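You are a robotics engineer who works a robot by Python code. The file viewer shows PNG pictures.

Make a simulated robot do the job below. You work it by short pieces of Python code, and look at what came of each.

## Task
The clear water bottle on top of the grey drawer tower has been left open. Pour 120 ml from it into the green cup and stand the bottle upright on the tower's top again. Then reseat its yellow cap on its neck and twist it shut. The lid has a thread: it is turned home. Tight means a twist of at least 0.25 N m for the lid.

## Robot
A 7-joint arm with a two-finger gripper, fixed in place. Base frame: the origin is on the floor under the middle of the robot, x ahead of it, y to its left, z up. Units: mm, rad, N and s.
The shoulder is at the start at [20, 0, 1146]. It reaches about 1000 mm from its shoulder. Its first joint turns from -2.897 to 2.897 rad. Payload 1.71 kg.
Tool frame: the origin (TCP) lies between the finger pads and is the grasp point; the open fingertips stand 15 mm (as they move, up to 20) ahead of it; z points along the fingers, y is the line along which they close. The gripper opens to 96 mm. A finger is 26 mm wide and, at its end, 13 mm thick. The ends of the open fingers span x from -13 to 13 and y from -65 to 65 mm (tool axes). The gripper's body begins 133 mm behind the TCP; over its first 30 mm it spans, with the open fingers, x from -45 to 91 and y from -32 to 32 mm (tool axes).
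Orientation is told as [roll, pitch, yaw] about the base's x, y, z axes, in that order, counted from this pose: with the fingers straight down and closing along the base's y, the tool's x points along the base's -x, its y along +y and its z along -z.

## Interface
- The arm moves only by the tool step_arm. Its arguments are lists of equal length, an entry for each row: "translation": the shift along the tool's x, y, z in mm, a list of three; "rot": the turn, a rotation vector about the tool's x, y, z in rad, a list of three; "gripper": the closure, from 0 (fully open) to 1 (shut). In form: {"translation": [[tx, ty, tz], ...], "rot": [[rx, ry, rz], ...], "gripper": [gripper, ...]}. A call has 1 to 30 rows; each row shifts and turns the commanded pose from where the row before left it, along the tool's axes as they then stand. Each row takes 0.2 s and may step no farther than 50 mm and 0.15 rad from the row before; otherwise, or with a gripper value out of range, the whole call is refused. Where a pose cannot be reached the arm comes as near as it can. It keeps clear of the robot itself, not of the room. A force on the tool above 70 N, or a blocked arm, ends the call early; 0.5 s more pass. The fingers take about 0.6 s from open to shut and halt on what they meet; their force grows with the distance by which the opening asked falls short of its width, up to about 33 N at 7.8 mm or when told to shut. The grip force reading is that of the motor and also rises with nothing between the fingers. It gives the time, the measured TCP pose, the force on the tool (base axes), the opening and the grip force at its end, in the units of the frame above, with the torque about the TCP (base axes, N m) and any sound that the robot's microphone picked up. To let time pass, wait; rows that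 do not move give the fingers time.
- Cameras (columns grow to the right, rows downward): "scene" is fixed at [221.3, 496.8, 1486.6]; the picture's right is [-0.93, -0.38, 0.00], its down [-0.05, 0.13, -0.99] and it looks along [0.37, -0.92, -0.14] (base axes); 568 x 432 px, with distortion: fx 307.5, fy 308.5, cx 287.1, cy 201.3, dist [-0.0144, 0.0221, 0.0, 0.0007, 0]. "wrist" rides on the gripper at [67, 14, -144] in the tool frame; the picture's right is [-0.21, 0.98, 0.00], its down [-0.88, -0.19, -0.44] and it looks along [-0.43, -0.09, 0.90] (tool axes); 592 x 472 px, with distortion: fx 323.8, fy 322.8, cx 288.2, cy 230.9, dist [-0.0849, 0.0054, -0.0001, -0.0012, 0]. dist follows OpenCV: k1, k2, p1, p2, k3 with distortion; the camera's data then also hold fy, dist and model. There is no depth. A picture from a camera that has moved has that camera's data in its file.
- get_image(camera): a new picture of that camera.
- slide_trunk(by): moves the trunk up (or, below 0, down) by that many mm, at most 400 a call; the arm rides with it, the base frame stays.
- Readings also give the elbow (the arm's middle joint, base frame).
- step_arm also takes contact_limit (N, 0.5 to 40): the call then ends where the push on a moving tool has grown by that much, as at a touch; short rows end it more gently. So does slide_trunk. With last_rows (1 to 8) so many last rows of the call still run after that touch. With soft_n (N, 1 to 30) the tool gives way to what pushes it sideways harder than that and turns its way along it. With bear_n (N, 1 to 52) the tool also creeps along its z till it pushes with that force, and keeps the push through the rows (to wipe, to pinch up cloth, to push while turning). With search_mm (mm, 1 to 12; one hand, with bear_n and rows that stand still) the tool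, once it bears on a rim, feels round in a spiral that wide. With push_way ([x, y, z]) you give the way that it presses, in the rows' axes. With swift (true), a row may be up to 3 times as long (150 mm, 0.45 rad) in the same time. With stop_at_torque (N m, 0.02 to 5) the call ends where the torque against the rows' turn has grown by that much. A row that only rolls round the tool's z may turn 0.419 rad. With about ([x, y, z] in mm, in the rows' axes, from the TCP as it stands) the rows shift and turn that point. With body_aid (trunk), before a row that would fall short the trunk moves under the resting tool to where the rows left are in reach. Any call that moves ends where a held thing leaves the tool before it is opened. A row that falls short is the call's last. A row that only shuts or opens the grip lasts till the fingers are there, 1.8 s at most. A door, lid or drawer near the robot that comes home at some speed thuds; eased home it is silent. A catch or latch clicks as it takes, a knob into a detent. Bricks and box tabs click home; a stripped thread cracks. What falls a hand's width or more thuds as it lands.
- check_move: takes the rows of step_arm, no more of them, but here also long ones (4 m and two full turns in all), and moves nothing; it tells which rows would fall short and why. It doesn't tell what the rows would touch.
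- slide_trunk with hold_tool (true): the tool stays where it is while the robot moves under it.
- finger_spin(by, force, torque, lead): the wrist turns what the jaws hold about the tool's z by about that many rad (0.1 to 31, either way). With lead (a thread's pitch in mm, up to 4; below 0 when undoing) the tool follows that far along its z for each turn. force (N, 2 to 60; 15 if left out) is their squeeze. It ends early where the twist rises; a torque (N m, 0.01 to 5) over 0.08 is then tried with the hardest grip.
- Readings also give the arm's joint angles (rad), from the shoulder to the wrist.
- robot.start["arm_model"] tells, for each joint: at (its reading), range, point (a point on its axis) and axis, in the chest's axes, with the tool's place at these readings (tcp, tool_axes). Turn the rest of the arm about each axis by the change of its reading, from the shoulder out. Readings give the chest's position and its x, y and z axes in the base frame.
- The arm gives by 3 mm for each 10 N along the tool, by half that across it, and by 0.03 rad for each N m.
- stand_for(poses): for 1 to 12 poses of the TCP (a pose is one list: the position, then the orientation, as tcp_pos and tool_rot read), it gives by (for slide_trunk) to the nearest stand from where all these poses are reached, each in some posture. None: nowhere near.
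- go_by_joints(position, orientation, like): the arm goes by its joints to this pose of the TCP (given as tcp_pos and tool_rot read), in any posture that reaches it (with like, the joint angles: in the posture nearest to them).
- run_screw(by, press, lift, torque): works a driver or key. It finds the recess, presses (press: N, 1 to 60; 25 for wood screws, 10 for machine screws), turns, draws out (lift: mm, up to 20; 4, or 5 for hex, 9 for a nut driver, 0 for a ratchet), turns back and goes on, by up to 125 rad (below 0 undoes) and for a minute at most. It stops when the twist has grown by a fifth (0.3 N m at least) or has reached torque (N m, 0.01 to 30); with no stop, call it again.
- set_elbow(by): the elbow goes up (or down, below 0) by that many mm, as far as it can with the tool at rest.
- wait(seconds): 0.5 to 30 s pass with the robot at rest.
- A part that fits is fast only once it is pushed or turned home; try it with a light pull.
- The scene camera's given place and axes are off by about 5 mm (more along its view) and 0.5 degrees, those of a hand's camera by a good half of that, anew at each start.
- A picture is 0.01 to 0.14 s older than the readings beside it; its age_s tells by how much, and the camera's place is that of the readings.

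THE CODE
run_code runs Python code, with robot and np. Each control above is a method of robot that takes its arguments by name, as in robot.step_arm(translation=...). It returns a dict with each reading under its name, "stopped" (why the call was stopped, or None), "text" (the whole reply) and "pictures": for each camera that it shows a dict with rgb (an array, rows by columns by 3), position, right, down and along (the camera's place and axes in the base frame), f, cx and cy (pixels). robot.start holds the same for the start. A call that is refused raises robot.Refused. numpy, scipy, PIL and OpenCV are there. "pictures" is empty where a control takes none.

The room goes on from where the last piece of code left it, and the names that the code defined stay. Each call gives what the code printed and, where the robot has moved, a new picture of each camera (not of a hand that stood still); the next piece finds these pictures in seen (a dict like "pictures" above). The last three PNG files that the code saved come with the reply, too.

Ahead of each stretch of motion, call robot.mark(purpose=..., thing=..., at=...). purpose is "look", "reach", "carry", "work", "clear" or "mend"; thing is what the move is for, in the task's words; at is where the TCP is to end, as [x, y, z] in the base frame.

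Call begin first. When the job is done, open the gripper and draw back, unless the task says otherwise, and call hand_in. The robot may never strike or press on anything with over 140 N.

Request:
begin()

```text
The code runs in /workdir/runs/start0.
t: 0.0
tcp_pos: [7.2, -496.7, 1271.7]
tool_rot: [0.0, -0.002, 0.002]
wrist_force: [0.6, 0.4, 1.2]
torque: [-0.02, 0.0, -0.02]
finger_gap: 95.8
grip_force: 0.0
joint angles: [1.445, 0.304, -0.14, 1.356, 0.026, 1.484, -1.581]
elbow: [32.9, -156.8, 1520.3]
trunk travel left (down, up): [-225.0, 161.0]
chest position: [-18.8, -0.2, 1145.5]
chest axes: [[0.9999, 0.0004, 0.0164], [-0.0004, 1.0, 0.0], [-0.0164, -0.0001, 0.9999]]
at 0 s; pictures: scene, wrist
```

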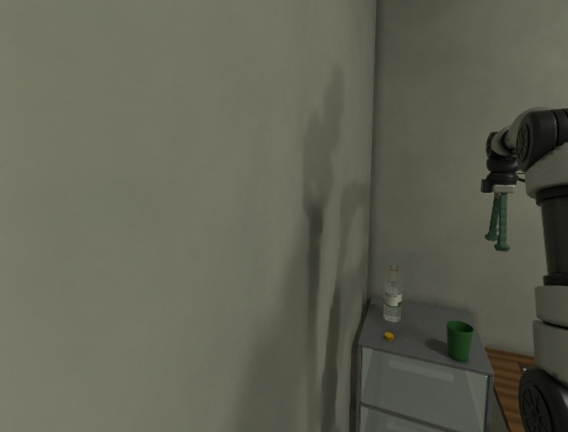

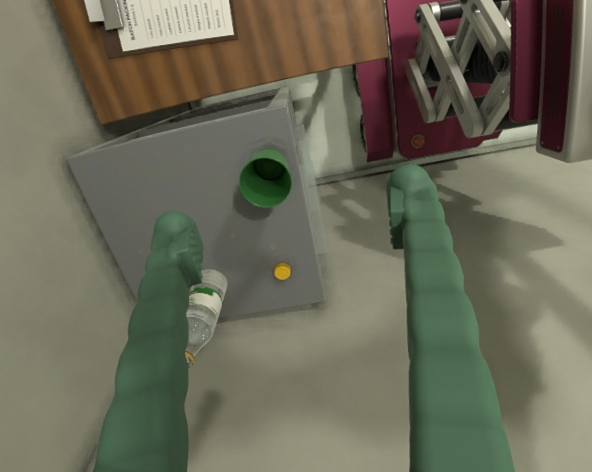

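```python
import numpy as np, cv2
from PIL import Image
S=robot.start
for k,v in S.items():
    if k not in('pictures',): print(k, v)
for c,p in S['pictures'].items():
    print(c,{k:v for k,v in p.items() if k!='rgb'}, p['rgb'].shape)
def crop(p,x0,y0,x1,y1,s,name,gain=1.0):
    im=p['rgb'][y0:y1,x0:x1].astype(float)*gain
    im=np.clip(im,0,255).astype(np.uint8)
    im=cv2.resize(im,None,fx=s,fy=s,interpolation=cv2.INTER_CUBIC)
    # ticks
    step=10 if s>=5 else 20
    for x in range((x0//step+1)*step,x1,step):
        X=int((x-x0+0.5)*s); cv2.line(im,(X,0),(X,6),(255,255,0),1); cv2.putText(im,str(x),(X-12,18),0,0.35,(255,255,0),1)
    for y in range((y0//step+1)*step,y1,step):
        Y=int((y-y0+0.5)*s); cv2.line(im,(0,Y),(6,Y),(255,255,0),1); cv2.putText(im,str(y),(8,Y+4),0,0.35,(255,255,0),1)
    Image.fromarray(im).save(name)
crop(S['pictures']['scene'],350,250,510,400,7,'a.png',1.6)
crop(S['pictures']['wrist'],150,130,340,380,5,'b.png',1.3)
```

```text
stopped None
text t: 0.0
tcp_pos: [7.2, -496.7, 1271.7]
tool_rot: [0.0, -0.002, 0.002]
wrist_force: [0.6, 0.4, 1.2]
torque: [-0.02, 0.0, -0.02]
finger_gap: 95.8
grip_force: 0.0
joint angles: [1.445, 0.304, -0.14, 1.356, 0.026, 1.484, -1.581]
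elbow: [32.9, -156.8, 1520.3]
trunk travel left (down, up): [-225.0, 161.0]
chest position: [-18.8, -0.2, 1145.5]
chest axes: [[0.9999, 0.0004, 0.0164], [-0.0004, 1.0, 0.0], [-0.0164, -0.0001, 0.9999]]
t 0.0
tcp_pos [7.2, -496.7, 1271.7]
tool_rot [0.0, -0.002, 0.002]
wrist_force [0.6, 0.4, 1.2]
torque [-0.02, 0.0, -0.02]
finger_gap 95.8
grip_force 0.0
joint angles [1.445, 0.304, -0.14, 1.356, 0.026, 1.484, -1.581]
elbow [32.9, -156.8, 1520.3]
trunk travel left (down, up) [-225.0, 161.0]
chest position [-18.8, -0.2, 1145.5]
chest axes [[0.9999, 0.0004, 0.0164], [-0.0004, 1.0, 0.0], [-0.0164, -0.0001, 0.9999]]
arm_model {'at': [1.44478, 0.30299, -0.13998, 1.35577, 0.02635, 1.48318, -1.58127], 'range': [[-2.86234, 2.86234], [-1.46608, 2.05949], [-2.56563, 2.56563], [0.03491, 2.56563], [-2.86234, 2.86234], [-2.00713, 2.00713], [-3.00197, 3.00197]], 'point': [[36.0, 0.0, -169.5], [38.8, 0.1, -0.2], [45.2, -35.7, 115.0], [59.2, -155.9, 372.4], [60.0, -266.7, 401.6], [57.2, -495.4, 382.1], [54.9, -495.5, 312.2]], 'axis': [[-0.0164, 0.0, -0.9999], [0.9919, 0.1256, -0.0163], [0.0531, -0.2959, 0.9537], [0.9983, -0.0077, -0.058], [-0.0126, -0.9963, -0.0847], [0.9994, -0.01, -0.0317], [-0.0317, -0.0024, -0.9995]], 'slides': [False, False, False, False, False, False, False], 'tcp': [49.0, -496.0, 125.3], 'tool_axes': [[-0.9995, -0.0005, 0.0317], [-0.0006, 1.0, -0.0024], [-0.0317, -0.0024, -0.9995]]}
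scene {'position': array([ 221.3,  496.8, 1486.6]), 'right': array([-0.9262, -0.377 ,  0.    ]), 'down': array([-0.0515,  0.1266, -0.9906]), 'along': array([ 0.3734, -0.9175, -0.1366]), 'f': 307.5, 'cx': 287.1, 'cy': 201.3, 'fy': 308.5, 'dist': array([-0.0144,  0.0221,  0.    ,  0.0007,  0.    ]), 'model': 'radial', 'age_s': 0.024} (432, 568, 3)
wrist {'position': array([ -60. , -480.3, 1414.4]), 'right': array([ 0.206 ,  0.9785, -0.0027]), 'down': array([ 0.8762, -0.1832,  0.4459]), 'along': array([ 0.4359, -0.0943, -0.8951]), 'f': 323.8, 'cx': 288.2, 'cy': 230.9, 'fy': 322.8, 'dist': array([-0.0849,  0.0054, -0.0001, -0.0012,  0.    ]), 'model': 'radial', 'age_s': 0.034} (472, 592, 3)
at 0 s; pictures: a.png, b.png
```

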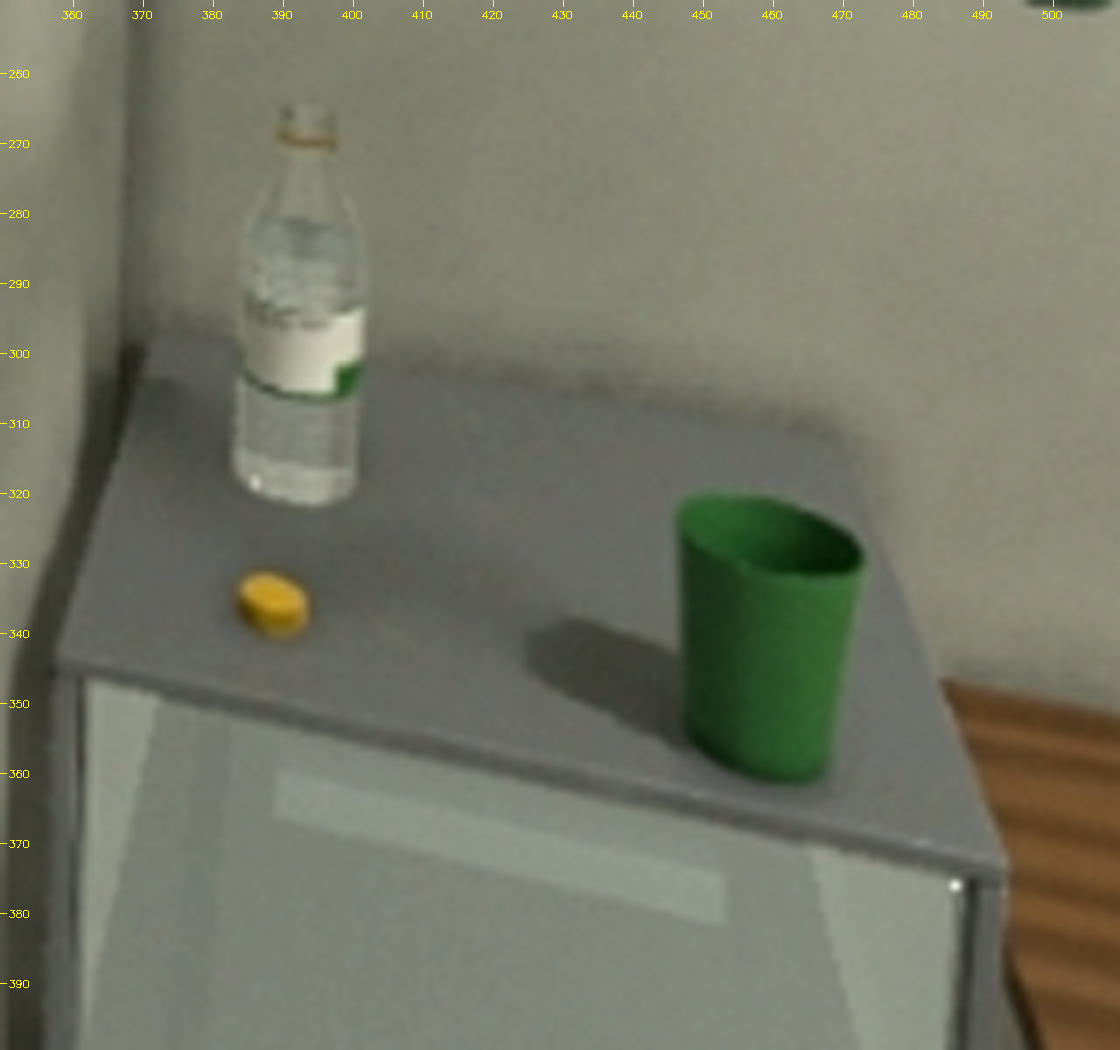

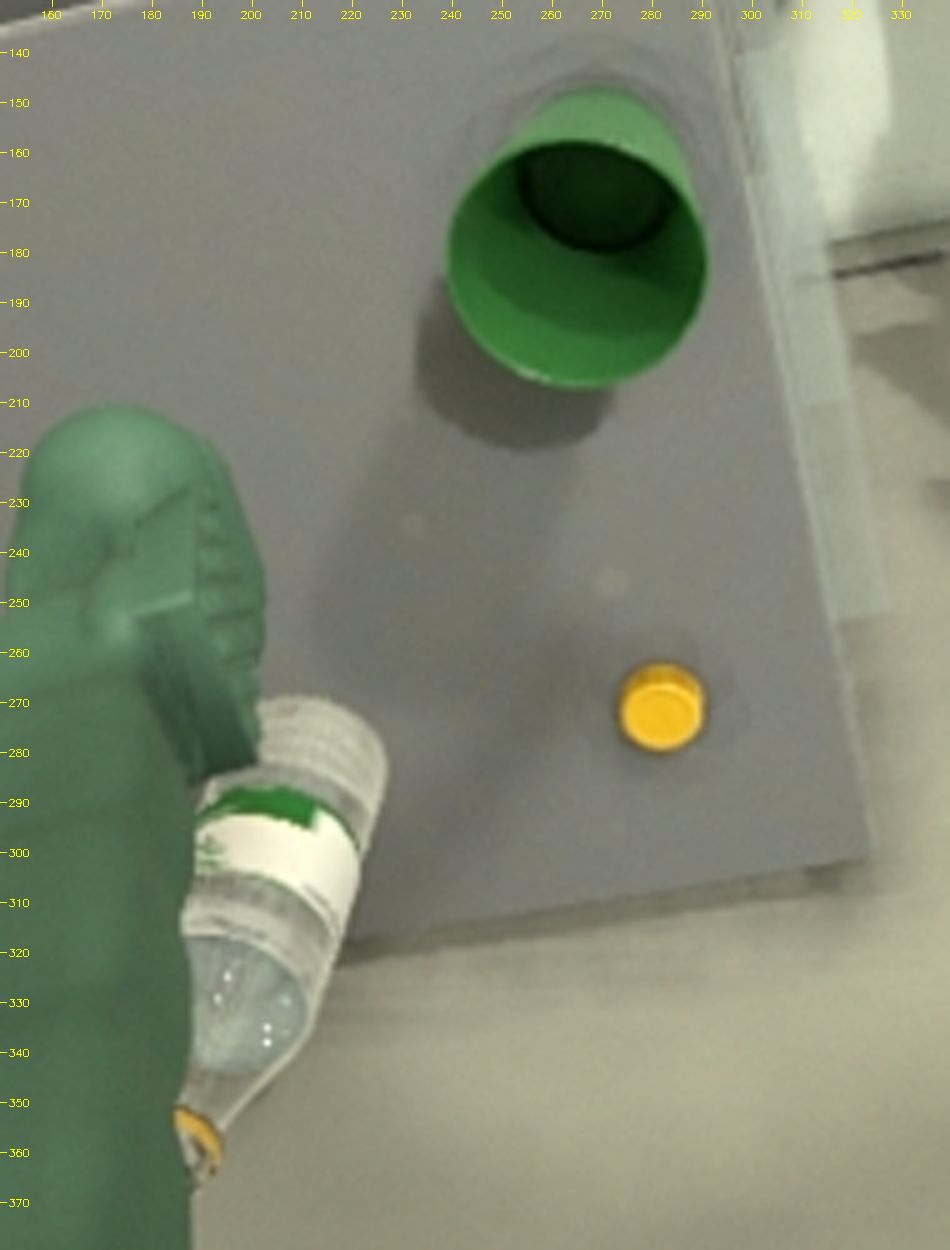

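```python
from scipy.spatial.transform import Rotation as Rot
from scipy.optimize import least_squares
np.set_printoptions(precision=3,suppress=True,linewidth=160)
def Kmat(p): return np.array([[p['f'],0,p['cx']],[0,p['fy'],p['cy']],[0,0,1.]])
def Rcam(p):
    M=np.array([p['right'],p['down'],p['along']],float).T
    u,s,vt=np.linalg.svd(M); return u@vt
def ray(p,uv):
    q=cv2.undistortPointsIter(np.array([[uv]],float),Kmat(p),np.array(p['dist'],float),None,None,(3,100,1e-10))[0,0]
    d=Rcam(p)@np.array([q[0],q[1],1]); return np.array(p['position'],float),d/np.linalg.norm(d)
def proj(p,X):
    X=np.atleast_2d(np.array(X,float)); Y=(X-np.array(p['position']))@Rcam(p)
    return cv2.projectPoints(Y,np.zeros(3),np.zeros(3),Kmat(p),np.array(p['dist'],float))[0][:,0]
def onz(p,uv,z):
    o,d=ray(p,uv); return o+d*(z-o[2])/d[2]
def tri(obs):
    A=np.zeros((3,3));b=np.zeros(3);rs=[]
    for p,uv in obs:
        o,d=ray(p,uv);M=np.eye(3)-np.outer(d,d);A+=M;b+=M@o;rs.append((o,M))
    X=np.linalg.solve(A,b); return X,[round(float(np.linalg.norm(M@(X-o))),1) for o,M in rs]
s0=S['pictures']['scene'];w0=S['pictures']['wrist']
print('cap top',tri([(s0,(388.5,334.3)),(w0,(282,272.5))]))
print('cup rim',tri([(s0,(459.5,326)),(w0,(265,182.3))]))
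print('corner FL',tri([(s0,(358,343.5)),(w0,(324,301))]))
print('corner FR',tri([(s0,(493,373)),(w0,(290,104))]))
print('corner BR',tri([(s0,(470,312)),(w0,(68,159))]))
print('bottle ring',tri([(s0,(393.5,269)),(w0,(187,358))]))
print('bottle base',tri([(s0,(391.8,317.5)),(w0,(211,283))]))
crop(w0,40,60,340,340,3,'b.png',1.3)
```

```text
cap top (array([ 275.752, -563.856,  885.451]), [7.4, 7.4])
cup rim (array([  66.553, -541.084,  971.911]), [6.3, 6.3])
corner FL (array([ 370.398, -494.736,  871.458]), [9.6, 9.6])
corner FR (array([ -19.327, -487.028,  872.936]), [3.9, 3.9])
corner BR (array([ -19.589, -885.75 ,  868.546]), [6.8, 6.8])
bottle ring (array([ 273.726, -703.051, 1075.459]), [6.5, 6.5])
bottle base (array([ 274.68 , -709.585,  877.009]), [9.7, 9.7])
at 0 s; pictures: b.png
```

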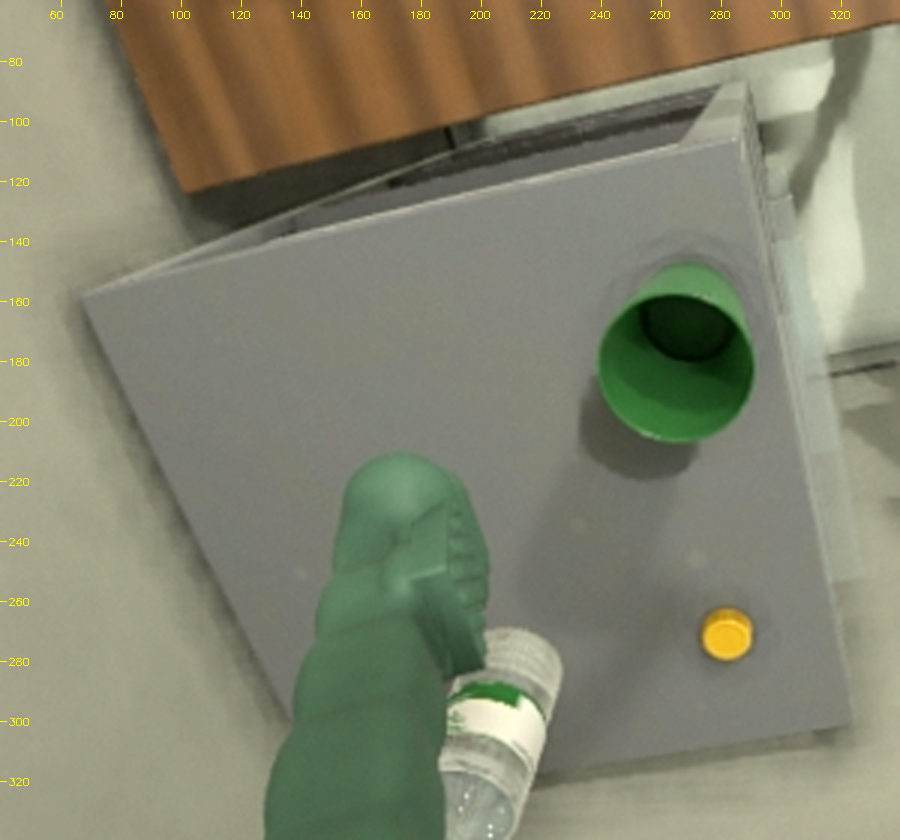

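```python
import time
AM=S['arm_model']
q0=np.array(AM['at']);PT=np.array(AM['point']);AX=np.array(AM['axis']);AX/=np.linalg.norm(AX,axis=1)[:,None]
QR=np.array(AM['range']);T0=np.array(AM['tcp']);R0=np.array(AM['tool_axes']).T
CH=np.array(S['chest axes']).T; CP=np.array(S['chest position'])
def fk(q,cp=None):
    cp=CP if cp is None else cp
    R=np.eye(3);t=np.zeros(3);pts=[];axs=[]
    for i in range(7):
        pts.append(cp+CH@(R@PT[i]+t));axs.append(CH@R@AX[i])
        Ri=Rot.from_rotvec(AX[i]*(q[i]-q0[i])).as_matrix()
        t=t+R@(PT[i]-Ri@PT[i]);R=R@Ri
    return cp+CH@(R@T0+t),CH@R@R0,np.array(pts),np.array(axs)
RD=np.diag([-1.,1,-1])
def rpy2R(r): return Rot.from_euler('xyz',r).as_matrix()@RD
def R2rpy(R): return Rot.from_matrix(R@RD.T).as_euler('xyz')
p,R,pts,_=fk(np.array(S['joint angles']));print(p,R2rpy(R),pts)
# wall lines
for uv in [(376,5),(372,150),(369,280)]:
    print(uv,[ (lambda o,d:o+d*(y-o[1])/d[1])(*ray(s0,uv)) for y in(-900,-920)])
for i in range(3):
    r=robot.wait(seconds=2); print(r['text'].replace('\n',' | ')[:200]); print(r['wrist_force'],r['torque'])
```

```text
[  28.146 -496.052 1271.016] [-0.     0.016  0.   ] [[  19.976   -0.169  976.607]
 [  19.999   -0.084 1145.936]
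 [  24.531  -36.01  1261.193]
 [  34.361 -156.49  1518.675]
 [  34.703 -267.329 1547.749]
 [  32.255 -496.003 1527.924]
 [  31.069 -495.953 1457.994]]
(376, 5) [array([ 395.951, -900.   , 2110.506]), array([ 398.452, -920.   , 2119.44 ])]
(372, 150) [array([ 390.258, -900.   , 1524.412]), array([ 392.678, -920.   , 1524.954])]
(369, 280) [array([ 381.989, -900.   ,  934.431]), array([ 384.29 , -920.   ,  926.525])]
t: 2.0 | tcp_pos: [6.8, -495.6, 1273.6] | tool_rot: [-0.002, -0.002, 0.0] | wrist_force: [0.0, -0.3, 0.5] | mean force: [-0.17, -0.05, -0.08] | torque: [0.03, 0.0, -0.03] | finger_gap: 95.8 | grip_for
[0.0, -0.3, 0.5] [0.03, 0.0, -0.03]
t: 4.0 | tcp_pos: [6.8, -495.6, 1273.6] | tool_rot: [-0.002, -0.002, 0.0] | wrist_force: [-0.2, -0.2, -0.7] | mean force: [0.08, -0.06, -0.12] | torque: [-0.03, 0.03, 0.01] | finger_gap: 95.8 | grip_f
[-0.2, -0.2, -0.7] [-0.03, 0.03, 0.01]
t: 6.0 | tcp_pos: [6.8, -495.6, 1273.6] | tool_rot: [-0.002, -0.002, 0.0] | wrist_force: [0.3, -0.3, 0.4] | mean force: [-0.08, 0.1, 0.11] | torque: [0.02, -0.01, 0.01] | finger_gap: 95.8 | grip_force
[0.3, -0.3, 0.4] [0.02, -0.01, 0.01]
at 6 s; pictures: scene, wrist
```

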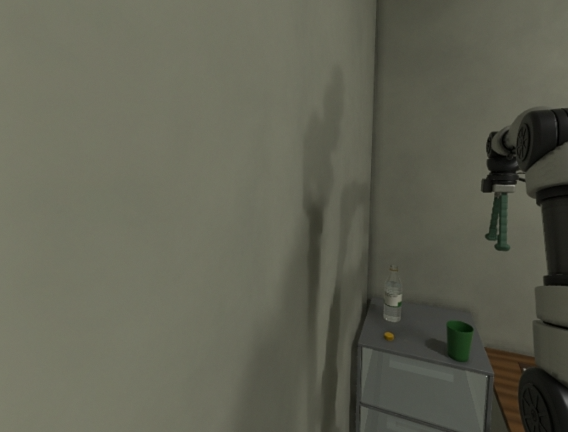

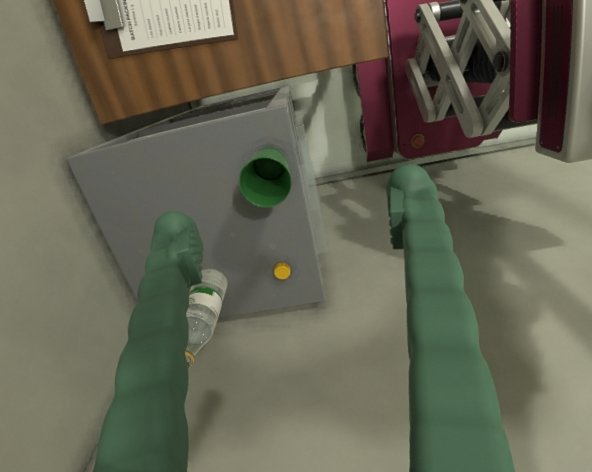

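```python
s1=seen['scene'];w1=seen['wrist']
print(proj(s1,[[6.8,-495.6-55,1258],[6.8,-495.6+55,1258],[28,-495.6-55,1258],[28,-495.6+55,1258]]))
crop(s1,460,90,568,270,6,'a.png',1.6)
def fk2(q,dz=0):
    p,R,pts,axs=fk(q)
    d=np.array([0,0,dz])
    return CH@(p+d),CH@R,(pts+d)@CH.T,axs@CH.T
print(fk2(np.array(r['joint angles']))[:2], r['tcp_pos'])
def Rside(yaw_deg,roll_deg=0,pitch_deg=0):
    # tool z horizontal, heading yaw (from -y toward +x), camera on top; pitch down; roll about tool z
    a=np.radians(yaw_deg); z=np.array([np.sin(a),-np.cos(a),0]); x=np.array([0,0,1.]); y=np.cross(z,x)
    R=np.array([x,y,z]).T
    return R@Rot.from_rotvec([0,-np.radians(pitch_deg),0]).as_matrix()@Rot.from_rotvec([0,0,np.radians(roll_deg)]).as_matrix()
print(Rside(10,0,10))
def ik(p,R,qi,dz=0,w=None,qref=None):
    qref=qi if qref is None else qref
    def f(q):
        P,RR,_,_=fk2(q,dz)
        return np.r_[P-p,300*Rot.from_matrix(RR@R.T).as_rotvec(),0.5*(q-qref)*(1 if w is None else w)]
    s=least_squares(f,np.clip(qi,QR[:,0]+1e-3,QR[:,1]-1e-3),bounds=(QR[:,0],QR[:,1]))
    return s.x,np.linalg.norm(s.fun[:6])
qs=np.array(r['joint angles'])
for yaw in (0,10,20):
  for j3 in (-0.8,-0.4,0,0.4,0.8):
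    qi=np.array([1.2,0.9,j3,1.6,0,-1.0,-2.8])
    q,e=ik(np.array([274,-705,957.]),Rside(yaw),qi,w=np.array([0.01,0.01,20,0.01,0.01,0.01,0.01]))
    print(yaw,j3,q,round(e,1),fk2(q)[2][3])
```

```text
[[487.046 236.75 ]
 [496.289 246.464]
 [478.729 236.073]
 [486.835 245.603]]
(array([   7.913, -495.673, 1273.322]), array([[-1.   , -0.003,  0.003],
       [-0.003,  1.   , -0.004],
       [-0.003, -0.004, -1.   ]])) [6.8, -495.6, 1273.6]
[[ 0.03  -0.985  0.171]
 [-0.171 -0.174 -0.97 ]
 [ 0.985  0.    -0.174]]
0 -0.8 [ 0.484  1.408 -0.8    1.664  0.825 -0.874 -2.737] 0.0 [ 343.229 -211.366 1190.569]
0 -0.4 [ 0.705  1.251 -0.457  1.664  0.733 -1.094 -3.002] 0.0 [ 288.227 -267.628 1244.451]
0 0 [ 0.706  1.251 -0.455  1.665  0.731 -1.095 -3.002] 0.3 [ 287.776 -268.021 1244.697]
0 0.4 [ 0.708  1.25  -0.453  1.665  0.729 -1.097 -3.002] 0.6 [ 287.328 -268.411 1244.94 ]
0 0.8 [ 0.71   1.249 -0.451  1.666  0.727 -1.099 -3.002] 0.9 [ 286.883 -268.797 1245.179]
10 -0.8 [ 0.542  1.398 -0.8    1.733  0.54  -1.036 -2.545] 0.0 [ 329.896 -230.813 1194.402]
10 -0.4 [ 0.814  1.217 -0.4    1.733  0.434 -1.212 -2.909] 0.0 [ 256.575 -293.804 1256.391]
10 0 [ 0.897  1.19  -0.286  1.733  0.397 -1.252 -3.002] 0.1 [ 232.721 -309.64  1265.408]
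10 0.4 [ 0.898  1.189 -0.285  1.733  0.396 -1.252 -3.002] 0.3 [ 232.455 -309.816 1265.466]
10 0.8 [ 0.899  1.189 -0.284  1.733  0.395 -1.253 -3.002] 0.5 [ 232.19  -309.992 1265.523]
20 -0.8 [ 0.623  1.393 -0.8    1.759  0.309 -1.214 -2.438] 0.0 [ 310.166 -256.372 1195.87 ]
20 -0.4 [ 0.898  1.21  -0.4    1.759  0.168 -1.304 -2.823] 0.0 [ 230.394 -313.858 1258.693]
20 0 [ 1.053  1.167 -0.192  1.759  0.094 -1.327 -3.002] 0.1 [ 183.649 -338.247 1272.727]
20 0.4 [ 1.053  1.166 -0.191  1.759  0.093 -1.327 -3.002] 0.3 [ 183.436 -338.353 1272.751]
20 0.8 [ 1.054  1.166 -0.19   1.759  0.093 -1.327 -3.002] 0.4 [ 183.222 -338.459 1272.775]
at 6 s; pictures: a.png
```

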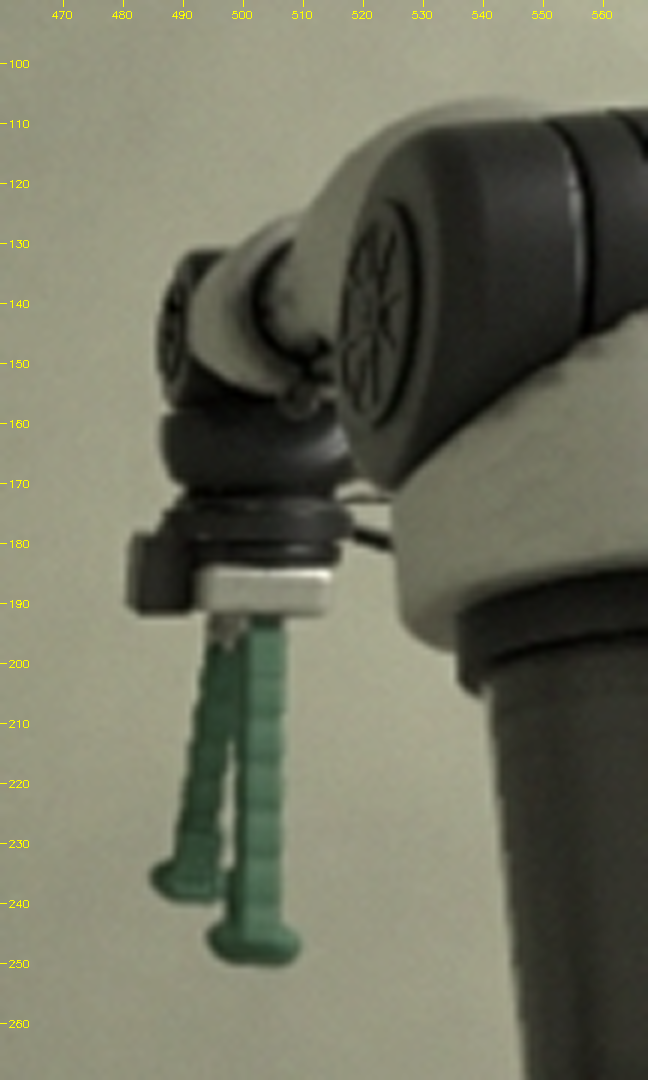

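```python
from scipy.spatial.transform import Slerp
from scipy.interpolate import CubicSpline
last=r
def pose(r=None):
    r=last if r is None else r
    return np.array(r['tcp_pos'],float),rpy2R(r['tool_rot'])
def rows_from(P,Rs,p0,R0_):
    tr=[];ro=[];p=p0;R=R0_
    for pi,Ri in zip(P,Rs):
        tr.append((R.T@(pi-p)).tolist());ro.append(Rot.from_matrix(R.T@Ri).as_rotvec().tolist());p=pi;R=Ri
    return tr,ro
def ease(n,a=0.25):
    # trapezoid-like speed profile
    t=(np.arange(n)+0.5)/n; v=np.minimum(1,np.minimum(t,1-t)/a+0.15); s=np.cumsum(v); return s/s[-1]
def line(p0,R0_,p1,R1,n,a=0.25):
    sl=Slerp([0,1],Rot.from_matrix([R0_,R1]));s=ease(n,a)
    return [p0+(p1-p0)*u for u in s],[sl(min(u,1)).as_matrix() for u in s]
def sim(P,Rs,q,dz=0,every=1):
    for i,(p,R) in enumerate(zip(P,Rs)):
        q,e=ik(p,R,q,dz)
        if i%every==0 or i==len(P)-1: print(i,p.round(),q.round(2),round(e,1),'elbow',fk2(q,dz)[2][3].round(),'wrist',fk2(q,dz)[2][5].round())
    return q
def show(r):
    print({k:r.get(k) for k in ('t','tcp_pos','tool_rot','wrist_force','mean force','torque','finger_gap','grip_force','joint angles','elbow','stopped') if k in r})
B=np.array([274,-705,957.]);Rg=Rside(20)
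p0,R0_=pose()
pre=B-Rg[:,2]*110+np.array([0,0,10])
P,Rs=line(p0,R0_,pre,Rg,26)
q=sim(P,Rs,qs,every=3)
tr,ro=rows_from(P,Rs,p0,R0_)
print(robot.check_move(translation=tr,rot=ro,gripper=[0]*len(tr)))
def camof(p,R):
    c=dict(w1);Rt=pose(r)[1];pt=pose(r)[0]
    c['position']=p+R@Rt.T@(w1['position']-pt)
    for k in('right','down','along'): c[k]=R@Rt.T@w1[k]
    return c
for i in (8,11,14,17,20,23,25):
    print(i,proj(camof(P[i],Rs[i]),[[274,-705,872],[274,-705,1090],[276,-564,885],[66,-541,972]]).round().tolist())
```

```text
0 [   9. -497. 1270.] [ 1.44  0.29 -0.14  1.37  0.01  1.46 -1.58] 0.0 elbow [  10. -153. 1521.] wrist [  12. -492. 1527.]
3 [  26. -505. 1247.] [ 1.37  0.25 -0.11  1.52 -0.08  1.25 -1.59] 0.0 elbow [  17. -134. 1528.] wrist [  46. -471. 1501.]
6 [  57. -519. 1207.] [ 1.26  0.19 -0.09  1.76 -0.3   0.9  -1.52] 0.0 elbow [  27. -111. 1534.] wrist [  99. -431. 1444.]
9 [  89. -534. 1163.] [ 1.11  0.2  -0.13  1.99 -0.74  0.56 -1.22] 0.0 elbow [  43. -108. 1534.] wrist [ 140. -390. 1370.]
12 [ 122. -549. 1120.] [ 0.95  0.29 -0.22  2.18 -1.71  0.44 -0.38] 0.0 elbow [  77. -129. 1522.] wrist [ 164. -357. 1286.]
15 [ 154. -564. 1077.] [ 1.04  0.46 -0.07  2.29 -2.41  0.77  0.16] 0.0 elbow [ 102. -186. 1491.] wrist [ 173. -336. 1195.]
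18 [ 186. -578. 1034.] [ 1.04  0.7  -0.07  2.31 -2.72  1.17  0.26] 0.0 elbow [ 140. -252. 1431.] wrist [ 170. -331. 1102.]
21 [ 217. -593.  993.] [ 0.73  1.02 -0.48  2.23 -2.86  1.4   0.51] 0.0 elbow [ 255. -255. 1331.] wrist [ 158. -343. 1018.]
24 [ 234. -601.  970.] [ 0.66  1.21 -0.6   2.15 -2.86  1.52  0.57] 0.0 elbow [ 293. -255. 1263.] wrist [ 150. -358.  973.]
25 [ 236. -602.  967.] [ 0.66  1.23 -0.61  2.14 -2.86  1.54  0.57] 0.0 elbow [ 295. -256. 1255.] wrist [ 148. -360.  967.]
{'stopped': None, 'text': 'every row is in reach', 'every row is in reach': '', 'pictures': {}}
8 [[241.0, 279.0], [132.0, 324.0], [311.0, 322.0], [363.0, 195.0]]
11 [[250.0, 280.0], [113.0, 280.0], [311.0, 349.0], [411.0, 211.0]]
14 [[260.0, 280.0], [109.0, 218.0], [301.0, 374.0], [469.0, 232.0]]
17 [[272.0, 277.0], [128.0, 142.0], [283.0, 393.0], [549.0, 257.0]]
20 [[289.0, 272.0], [177.0, 61.0], [257.0, 399.0], [681.0, 287.0]]
23 [[304.0, 267.0], [230.0, 6.0], [236.0, 391.0], [846.0, 311.0]]
25 [[309.0, 266.0], [249.0, -9.0], [230.0, 387.0], [1100.0, 344.0]]
at 6 s; pictures: scene, wrist
```

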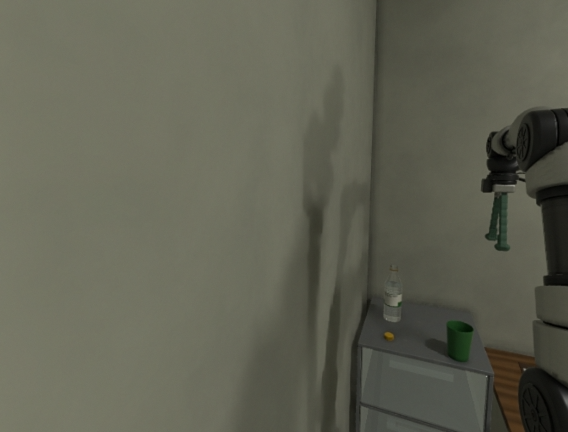

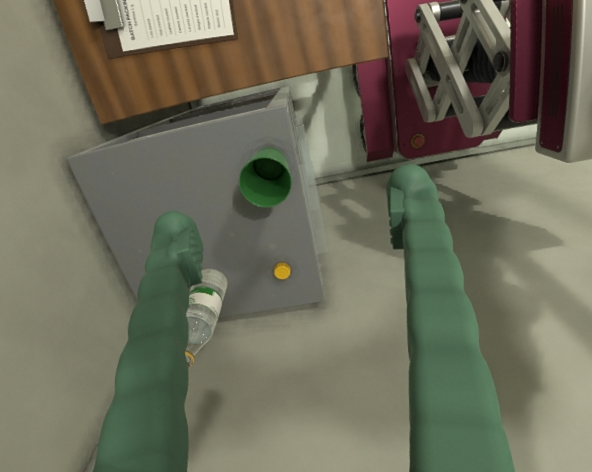

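```python
for yaw in (3,8):
    Rg=Rside(yaw)
    pre=B-Rg[:,2]*110+np.array([0,0,10])
    P,Rs=line(p0,R0_,pre,Rg,26)
    print('yaw',yaw);q=sim(P,Rs,qs,every=4)
    P2,Rs2=line(pre,Rg,B,Rg,4);q=sim(P2,Rs2,q,every=4)
    Rp=Rside(yaw,82);pp=np.array([66,-541,1010])-Rp[:,0]*135
    P2,Rs2=line(B,Rg,pp,Rp,12);q=sim(P2,Rs2,q,every=4)
    for i in (8,11,14,17,20,23,25):
        print(i,proj(camof(P[i],Rs[i]),[[274,-705,872],[274,-705,1090],[276,-564,885],[66,-541,972]]).round().tolist())
```

```text
yaw 3
0 [  10. -497. 1270.] [ 1.44  0.3  -0.14  1.37  0.01  1.46 -1.58] 0.0 elbow [  11. -153. 1520.] wrist [  12. -493. 1527.]
4 [  40. -508. 1235.] [ 1.32  0.24 -0.11  1.57 -0.16  1.19 -1.53] 0.0 elbow [  24. -132. 1528.] wrist [  74. -465. 1486.]
8 [  89. -527. 1178.] [ 1.12  0.24 -0.1   1.85 -0.58  0.81 -1.26] 0.0 elbow [  50. -121. 1529.] wrist [ 158. -416. 1399.]
12 [ 138. -545. 1120.] [ 0.86  0.36 -0.22  2.05 -1.31  0.62 -0.63] 0.0 elbow [ 104. -139. 1512.] wrist [ 217. -370. 1291.]
16 [ 187. -564. 1063.] [ 0.77  0.59 -0.21  2.16 -2.02  0.83 -0.02] 0.0 elbow [ 174. -184. 1462.] wrist [ 250. -339. 1170.]
20 [ 235. -583. 1005.] [ 0.72  0.9  -0.24  2.13 -2.34  1.19  0.17] 0.0 elbow [ 247. -230. 1370.] wrist [ 259. -330. 1046.]
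24 [ 265. -594.  970.] [ 0.69  1.1  -0.29  2.04 -2.45  1.38  0.18] 0.0 elbow [ 283. -247. 1300.] wrist [ 255. -337.  973.]
25 [ 268. -595.  967.] [ 0.68  1.12 -0.29  2.03 -2.45  1.39  0.18] 0.0 elbow [ 285. -248. 1293.] wrist [ 255. -339.  967.]
0 [ 269. -617.  965.] [ 0.71  1.13 -0.31  1.97 -2.48  1.35  0.17] 0.0 elbow [ 281. -256. 1287.] wrist [ 256. -360.  965.]
3 [ 274. -705.  957.] [ 0.81  1.21 -0.34  1.69 -2.53  1.18  0.1 ] 0.0 elbow [ 260. -290. 1257.] wrist [ 260. -448.  957.]
0 [ 272. -700.  958.] [ 0.81  1.2  -0.33  1.71 -2.54  1.2   0.14] 0.0 elbow [ 258. -290. 1261.] wrist [ 258. -443.  958.]
4 [ 244. -637.  971.] [ 0.9   1.1  -0.17  1.97 -2.6   1.42  0.64] 0.0 elbow [ 228. -297. 1300.] wrist [ 231. -380.  971.]
8 [ 214. -568.  984.] [ 1.02  1.03  0.01  2.22 -2.63  1.67  1.17] 0.0 elbow [ 190. -311. 1324.] wrist [ 201. -311.  984.]
11 [ 200. -534.  991.] [ 1.09  1.02  0.1   2.33 -2.64  1.79  1.43] 0.0 elbow [ 171. -319. 1328.] wrist [ 186. -277.  991.]
8 [[233.0, 291.0], [125.0, 340.0], [308.0, 328.0], [352.0, 192.0]]
11 [[240.0, 294.0], [101.0, 298.0], [310.0, 355.0], [399.0, 198.0]]
14 [[247.0, 292.0], [92.0, 231.0], [307.0, 379.0], [458.0, 201.0]]
17 [[260.0, 286.0], [113.0, 147.0], [301.0, 395.0], [541.0, 202.0]]
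20 [[281.0, 276.0], [169.0, 59.0], [296.0, 400.0], [664.0, 197.0]]
23 [[302.0, 268.0], [229.0, 5.0], [299.0, 395.0], [777.0, 192.0]]
25 [[309.0, 266.0], [249.0, -9.0], [302.0, 391.0], [822.0, 190.0]]
yaw 8
0 [   9. -497. 1270.] [ 1.44  0.29 -0.14  1.37  0.01  1.46 -1.58] 0.0 elbow [  11. -153. 1521.] wrist [  12. -493. 1527.]
4 [  38. -508. 1235.] [ 1.33  0.24 -0.11  1.58 -0.15  1.18 -1.54] 0.0 elbow [  23. -130. 1529.] wrist [  71. -463. 1486.]
8 [  86. -527. 1178.] [ 1.13  0.22 -0.1   1.87 -0.58  0.76 -1.28] 0.0 elbow [  45. -116. 1531.] wrist [ 149. -411. 1398.]
12 [ 133. -546. 1120.] [ 0.87  0.34 -0.23  2.09 -1.41  0.56 -0.57] 0.0 elbow [  96. -135. 1516.] wrist [ 202. -365. 1289.]
16 [ 180. -565. 1063.] [ 0.84  0.57 -0.17  2.21 -2.17  0.85  0.06] 0.0 elbow [ 158. -190. 1467.] wrist [ 227. -335. 1168.]
20 [ 227. -583. 1005.] [ 0.8   0.89 -0.2   2.18 -2.49  1.26  0.21] 0.0 elbow [ 227. -246. 1374.] wrist [ 230. -330. 1045.]
24 [ 256. -595.  970.] [ 0.77  1.09 -0.26  2.09 -2.61  1.46  0.21] 0.0 elbow [ 260. -268. 1303.] wrist [ 224. -340.  973.]
25 [ 259. -596.  967.] [ 0.77  1.11 -0.27  2.08 -2.62  1.47  0.21] 0.0 elbow [ 263. -270. 1296.] wrist [ 223. -342.  967.]
0 [ 262. -618.  965.] [ 0.79  1.12 -0.28  2.01 -2.63  1.43  0.19] 0.0 elbow [ 259. -276. 1292.] wrist [ 226. -363.  965.]
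3 [ 274. -705.  957.] [ 0.87  1.2  -0.31  1.72 -2.68  1.23  0.14] 0.0 elbow [ 242. -303. 1263.] wrist [ 238. -451.  957.]
0 [ 272. -699.  958.] [ 0.87  1.19 -0.29  1.75 -2.69  1.25  0.18] 0.0 elbow [ 240. -304. 1267.] wrist [ 236. -445.  958.]
4 [ 244. -632.  971.] [ 0.97  1.08 -0.12  2.01 -2.74  1.48  0.63] 0.0 elbow [ 205. -312. 1304.] wrist [ 208. -378.  971.]
8 [ 213. -558.  984.] [ 1.12  1.03  0.07  2.27 -2.79  1.74  1.13] 0.0 elbow [ 161. -327. 1323.] wrist [ 177. -304.  984.]
11 [ 198. -522.  991.] [ 1.19  1.03  0.16  2.39 -2.8   1.87  1.37] 0.0 elbow [ 139. -337. 1323.] wrist [ 163. -268.  991.]
8 [[235.0, 288.0], [127.0, 335.0], [309.0, 327.0], [355.0, 192.0]]
11 [[242.0, 290.0], [104.0, 292.0], [310.0, 354.0], [402.0, 201.0]]
14 [[251.0, 288.0], [97.0, 227.0], [305.0, 378.0], [461.0, 210.0]]
17 [[263.0, 283.0], [117.0, 146.0], [295.0, 395.0], [545.0, 216.0]]
20 [[283.0, 274.0], [171.0, 60.0], [284.0, 401.0], [673.0, 219.0]]
23 [[302.0, 268.0], [229.0, 5.0], [279.0, 396.0], [799.0, 218.0]]
25 [[309.0, 266.0], [249.0, -9.0], [279.0, 392.0], [863.0, 217.0]]
at 6 s; pictures: none, as the robot has not moved
```

```python
Rg=Rside(8)
pre=B-Rg[:,2]*110+np.array([0,0,10])
P,Rs=line(p0,R0_,pre,Rg,26)
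views=[('start',w1)]
def go(p1,R1,n,grip,a=0.25,**kw):
    global last
    pa,Ra=pose()
    P_,R_=line(pa,Ra,np.array(p1,float),R1,n,a)
    tr,ro=rows_from(P_,R_,pa,Ra)
    g=grip if hasattr(grip,'__len__') else [grip]*n
    last=robot.step_arm(translation=tr,rot=ro,gripper=list(g),**kw); show(last); return last
robot.mark(purpose='reach',thing='clear water bottle',at=B.tolist())
go(P[16],Rs[16],16,0)
```

```text
{'t': 9.8, 'tcp_pos': [181.4, -564.0, 1059.1], 'tool_rot': [-0.645, 1.027, 0.645], 'wrist_force': [-0.6, 0.2, 0.1], 'torque': [0.02, -0.05, 0.04], 'finger_gap': 95.8, 'grip_force': 0.0, 'joint angles': [0.824, 0.543, -0.272, 2.272, -2.313, 0.799, 0.197], 'elbow': [175.8, -182.8, 1472.9], 'stopped': None}
at 10 s; pictures: scene, wrist
```

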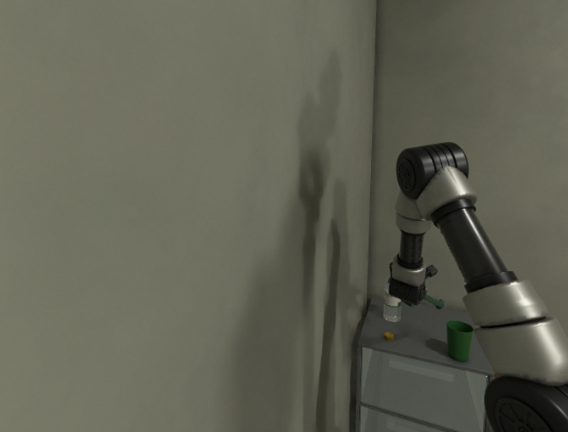

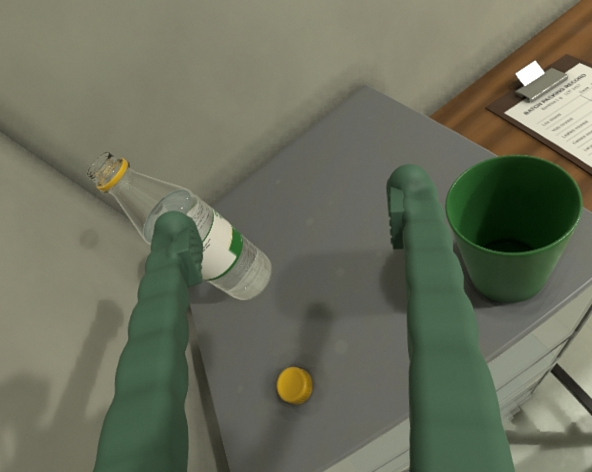

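```python
w2=seen['wrist'];s2=seen['scene'];r2=last
crop(w2,70,135,290,315,5,'a.png',1.3)
crop(w2,430,140,592,320,6,'b.png',1.5)
crop(w2,260,350,330,420,12,'c.png',1.2)
```

```text
at 10 s; pictures: a.png, b.png, c.png
```

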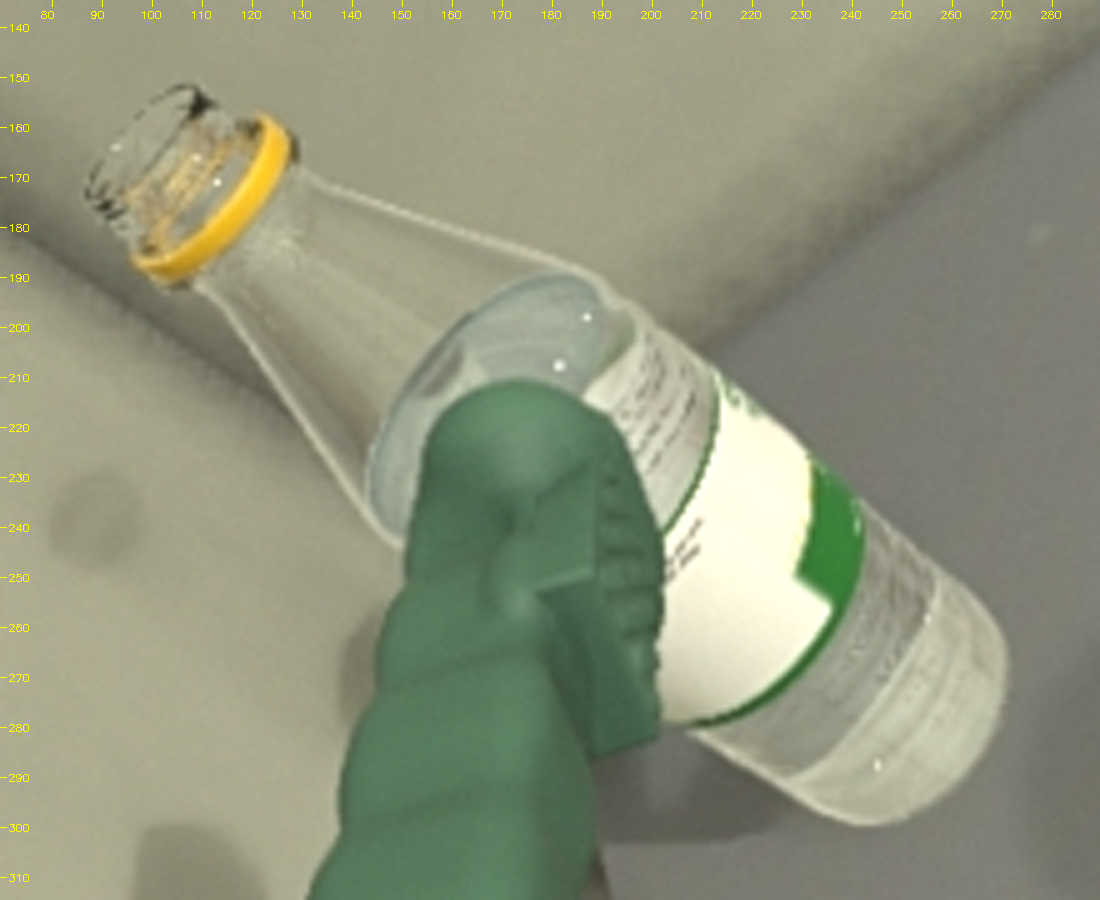

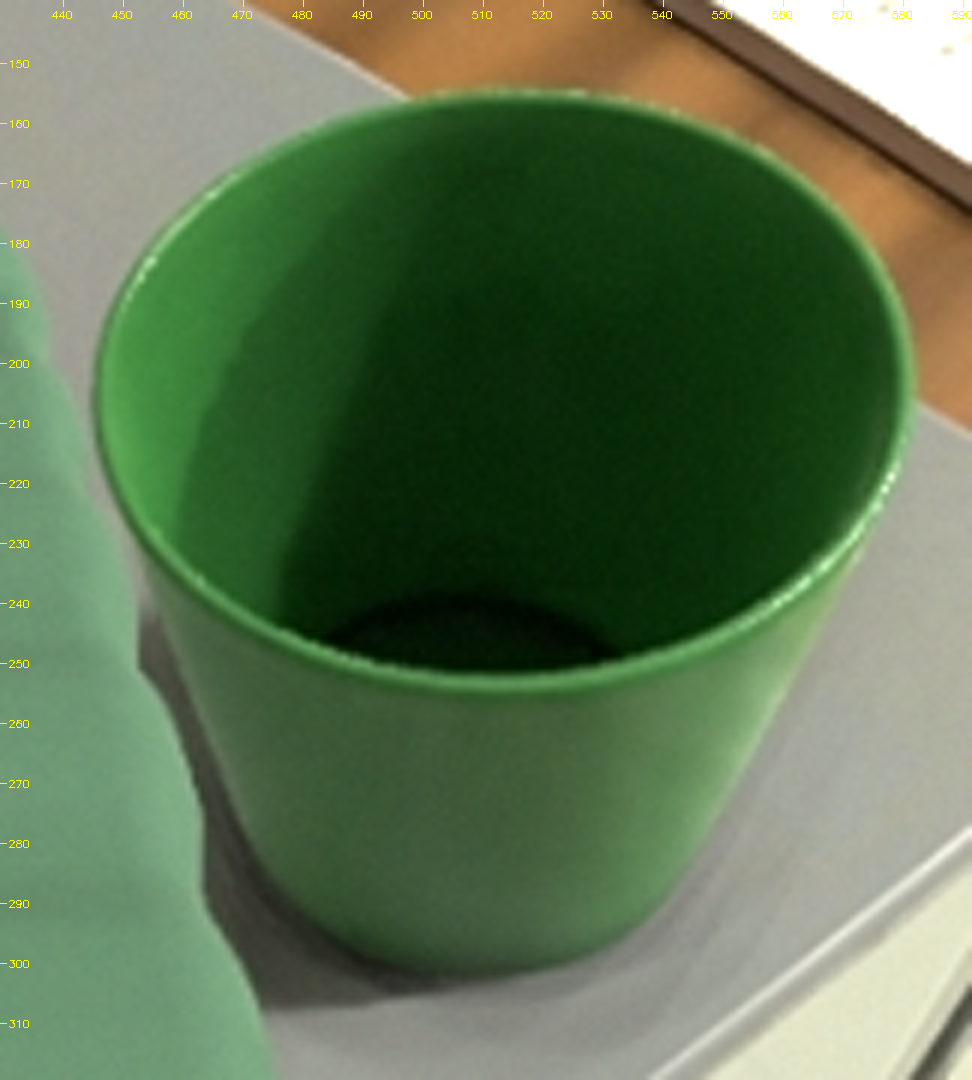

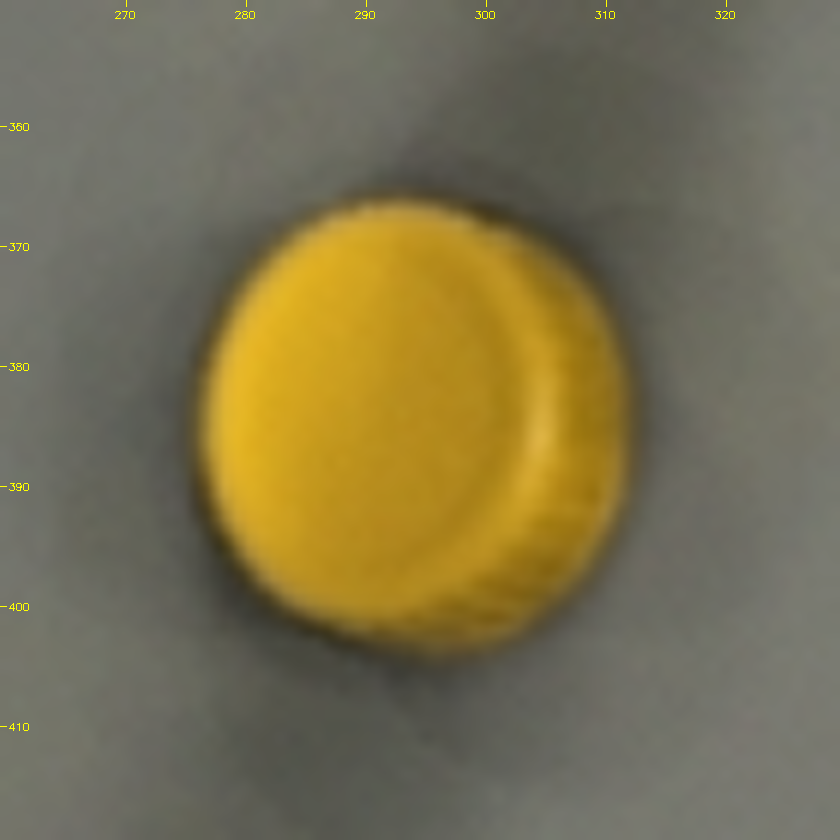

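```python
def px(x0,y0,s,pts): return [(x0+X/s-0.5,y0+Y/s-0.5) for X,Y in pts]
def circ(c,r,n=120,R=None):
    t=np.linspace(0,2*np.pi,n);X=np.c_[r*np.cos(t),r*np.sin(t),0*t]
    if R is not None: X=X@R.T
    return X+np.array(c,float)
def circ_res(p,uvs,c,r):
    C=proj(p,circ(c,r,361));out=[]
    cen=C.mean(0)
    for uv in uvs:
        a=C[:-1];b=C[1:];d=b-a;t=np.clip(((uv-a)*d).sum(1)/(d*d).sum(1),0,1);Q=a+d*t[:,None];D=np.linalg.norm(Q-uv,axis=1);k=D.argmin()
        out.append(D[k]*np.sign(np.dot(uv-Q[k],Q[k]-cen)))
    return out
def fitcirc(obs,x0,fix={}):
    free=[i for i in range(4) if i not in fix]
    def full(x):
        y=np.array(x0,float);y[free]=x
        for k,v in fix.items(): y[k]=v
        return y
    def f(x):
        y=full(x);return np.concatenate([circ_res(p,np.array(u),y[:3],y[3]) for p,u in obs])
    s=least_squares(f,np.array(x0,float)[free],diff_step=1e-5);return full(s.x),np.sqrt(np.mean(s.fun**2))
def overlay(p,x0,y0,x1,y1,s,name,curves,gain=1.3):
    crop(p,x0,y0,x1,y1,s,name,gain);im=np.array(Image.open(name))
    for X in curves:
        U=(proj(p,X)-[x0,y0]+0.5)*s
        for u in U: cv2.circle(im,(int(round(u[0])),int(round(u[1]))),1,(255,0,0),-1)
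    Image.fromarray(im).save(name)
cup2=px(430,140,6,[(94,395),(130,280),(250,165),(400,101),(530,89),(680,112),(810,185),(895,295),(915,385),(885,500),(790,605),(650,672),(500,694),(350,672),(220,612),(125,515)])
cup0=px(150,130,5,[(446,258),(478,178),(575,140),(672,175),(709,260),(672,350),(578,388),(485,350)])
print('cup',fitcirc([(w2,cup2),(w0,cup0)],[66,-541,972,38]))
cap2=px(260,350,12,[(200,430),(235,300),(310,225),(400,200),(500,240),(562,400),(530,530),(450,605),(360,630),(260,580)])
cap0=px(150,130,5,[(622,713),(662,682),(703,713),(662,750),(633,739),(692,739)])
print('cap',fitcirc([(w2,cap2),(w0,cap0)],[276,-564,885,15]))
print('BR',tri([(w2,(365.5,86)),(w0,(67.5,158.5))]))
# scene camera correction from points known through the wrist views
```

```text
cup (array([  70.1  , -541.313,  983.895,   36.858]), np.float64(0.3713785081177317))
cap (array([ 278.185, -565.313,  896.231,   15.411]), np.float64(0.15995677159970265))
BR (array([ -15.064, -881.015,  880.781]), [0.4, 0.4])
at 10 s; pictures: none, as the robot has not moved
```

```python
lab2=px(70,135,5,[(862,500),(865,545),(850,600),(810,665),(760,708),(700,728)])
lab0=px(150,130,5,[(205,805),(240,788),(280,785),(315,795),(345,820),(360,848)])
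print('label bottom',fitcirc([(w2,lab2),(w0,lab0)],[276,-705,940,31]))
top2=px(70,135,5,[(716,380),(718,420),(708,465),(690,500),(667,535)])
top0=px(150,130,5,[(195,875),(230,868),(270,875),(305,895),(330,925)])
print('label top',fitcirc([(w2,top2),(w0,top0)],[276,-705,990,31]))
ring2=px(70,135,5,[(270,115),(280,140),(265,180),(230,225),(190,260),(160,272),(140,262)])
print('ring c',tri([(w2,px(70,135,5,[(213,198)])[0]),(w0,(186.5,359))]))
Bx,By=277,-705
for z in (1070,1080,1090,1100): print(z,proj(w2,[[Bx,By,z]]))
overlay(w2,70,135,290,315,5,'a.png',[circ([Bx,By,z],rr,60) for z,rr in[(884,29),(940,31),(990,31),(1025,31),(1083,15),(1100,12)]])
overlay(w0,150,230,290,390,6,'b.png',[circ([Bx,By,z],rr,60) for z,rr in[(884,29),(940,31),(990,31),(1025,31),(1083,15),(1100,12)]])
```

```text
label bottom (array([ 275.741, -708.074,  949.592,   33.013]), np.float64(0.27636578343557366))
label top (array([ 275.414, -707.736,  996.645,   32.317]), np.float64(0.3706424244686253))
ring c (array([ 273.878, -702.51 , 1085.693]), [0.2, 0.2])
1070 [[125.028 186.945]]
1080 [[114.976 179.502]]
1090 [[104.472 171.7  ]]
1100 [[ 93.497 163.523]]
at 10 s; pictures: a.png, b.png
```

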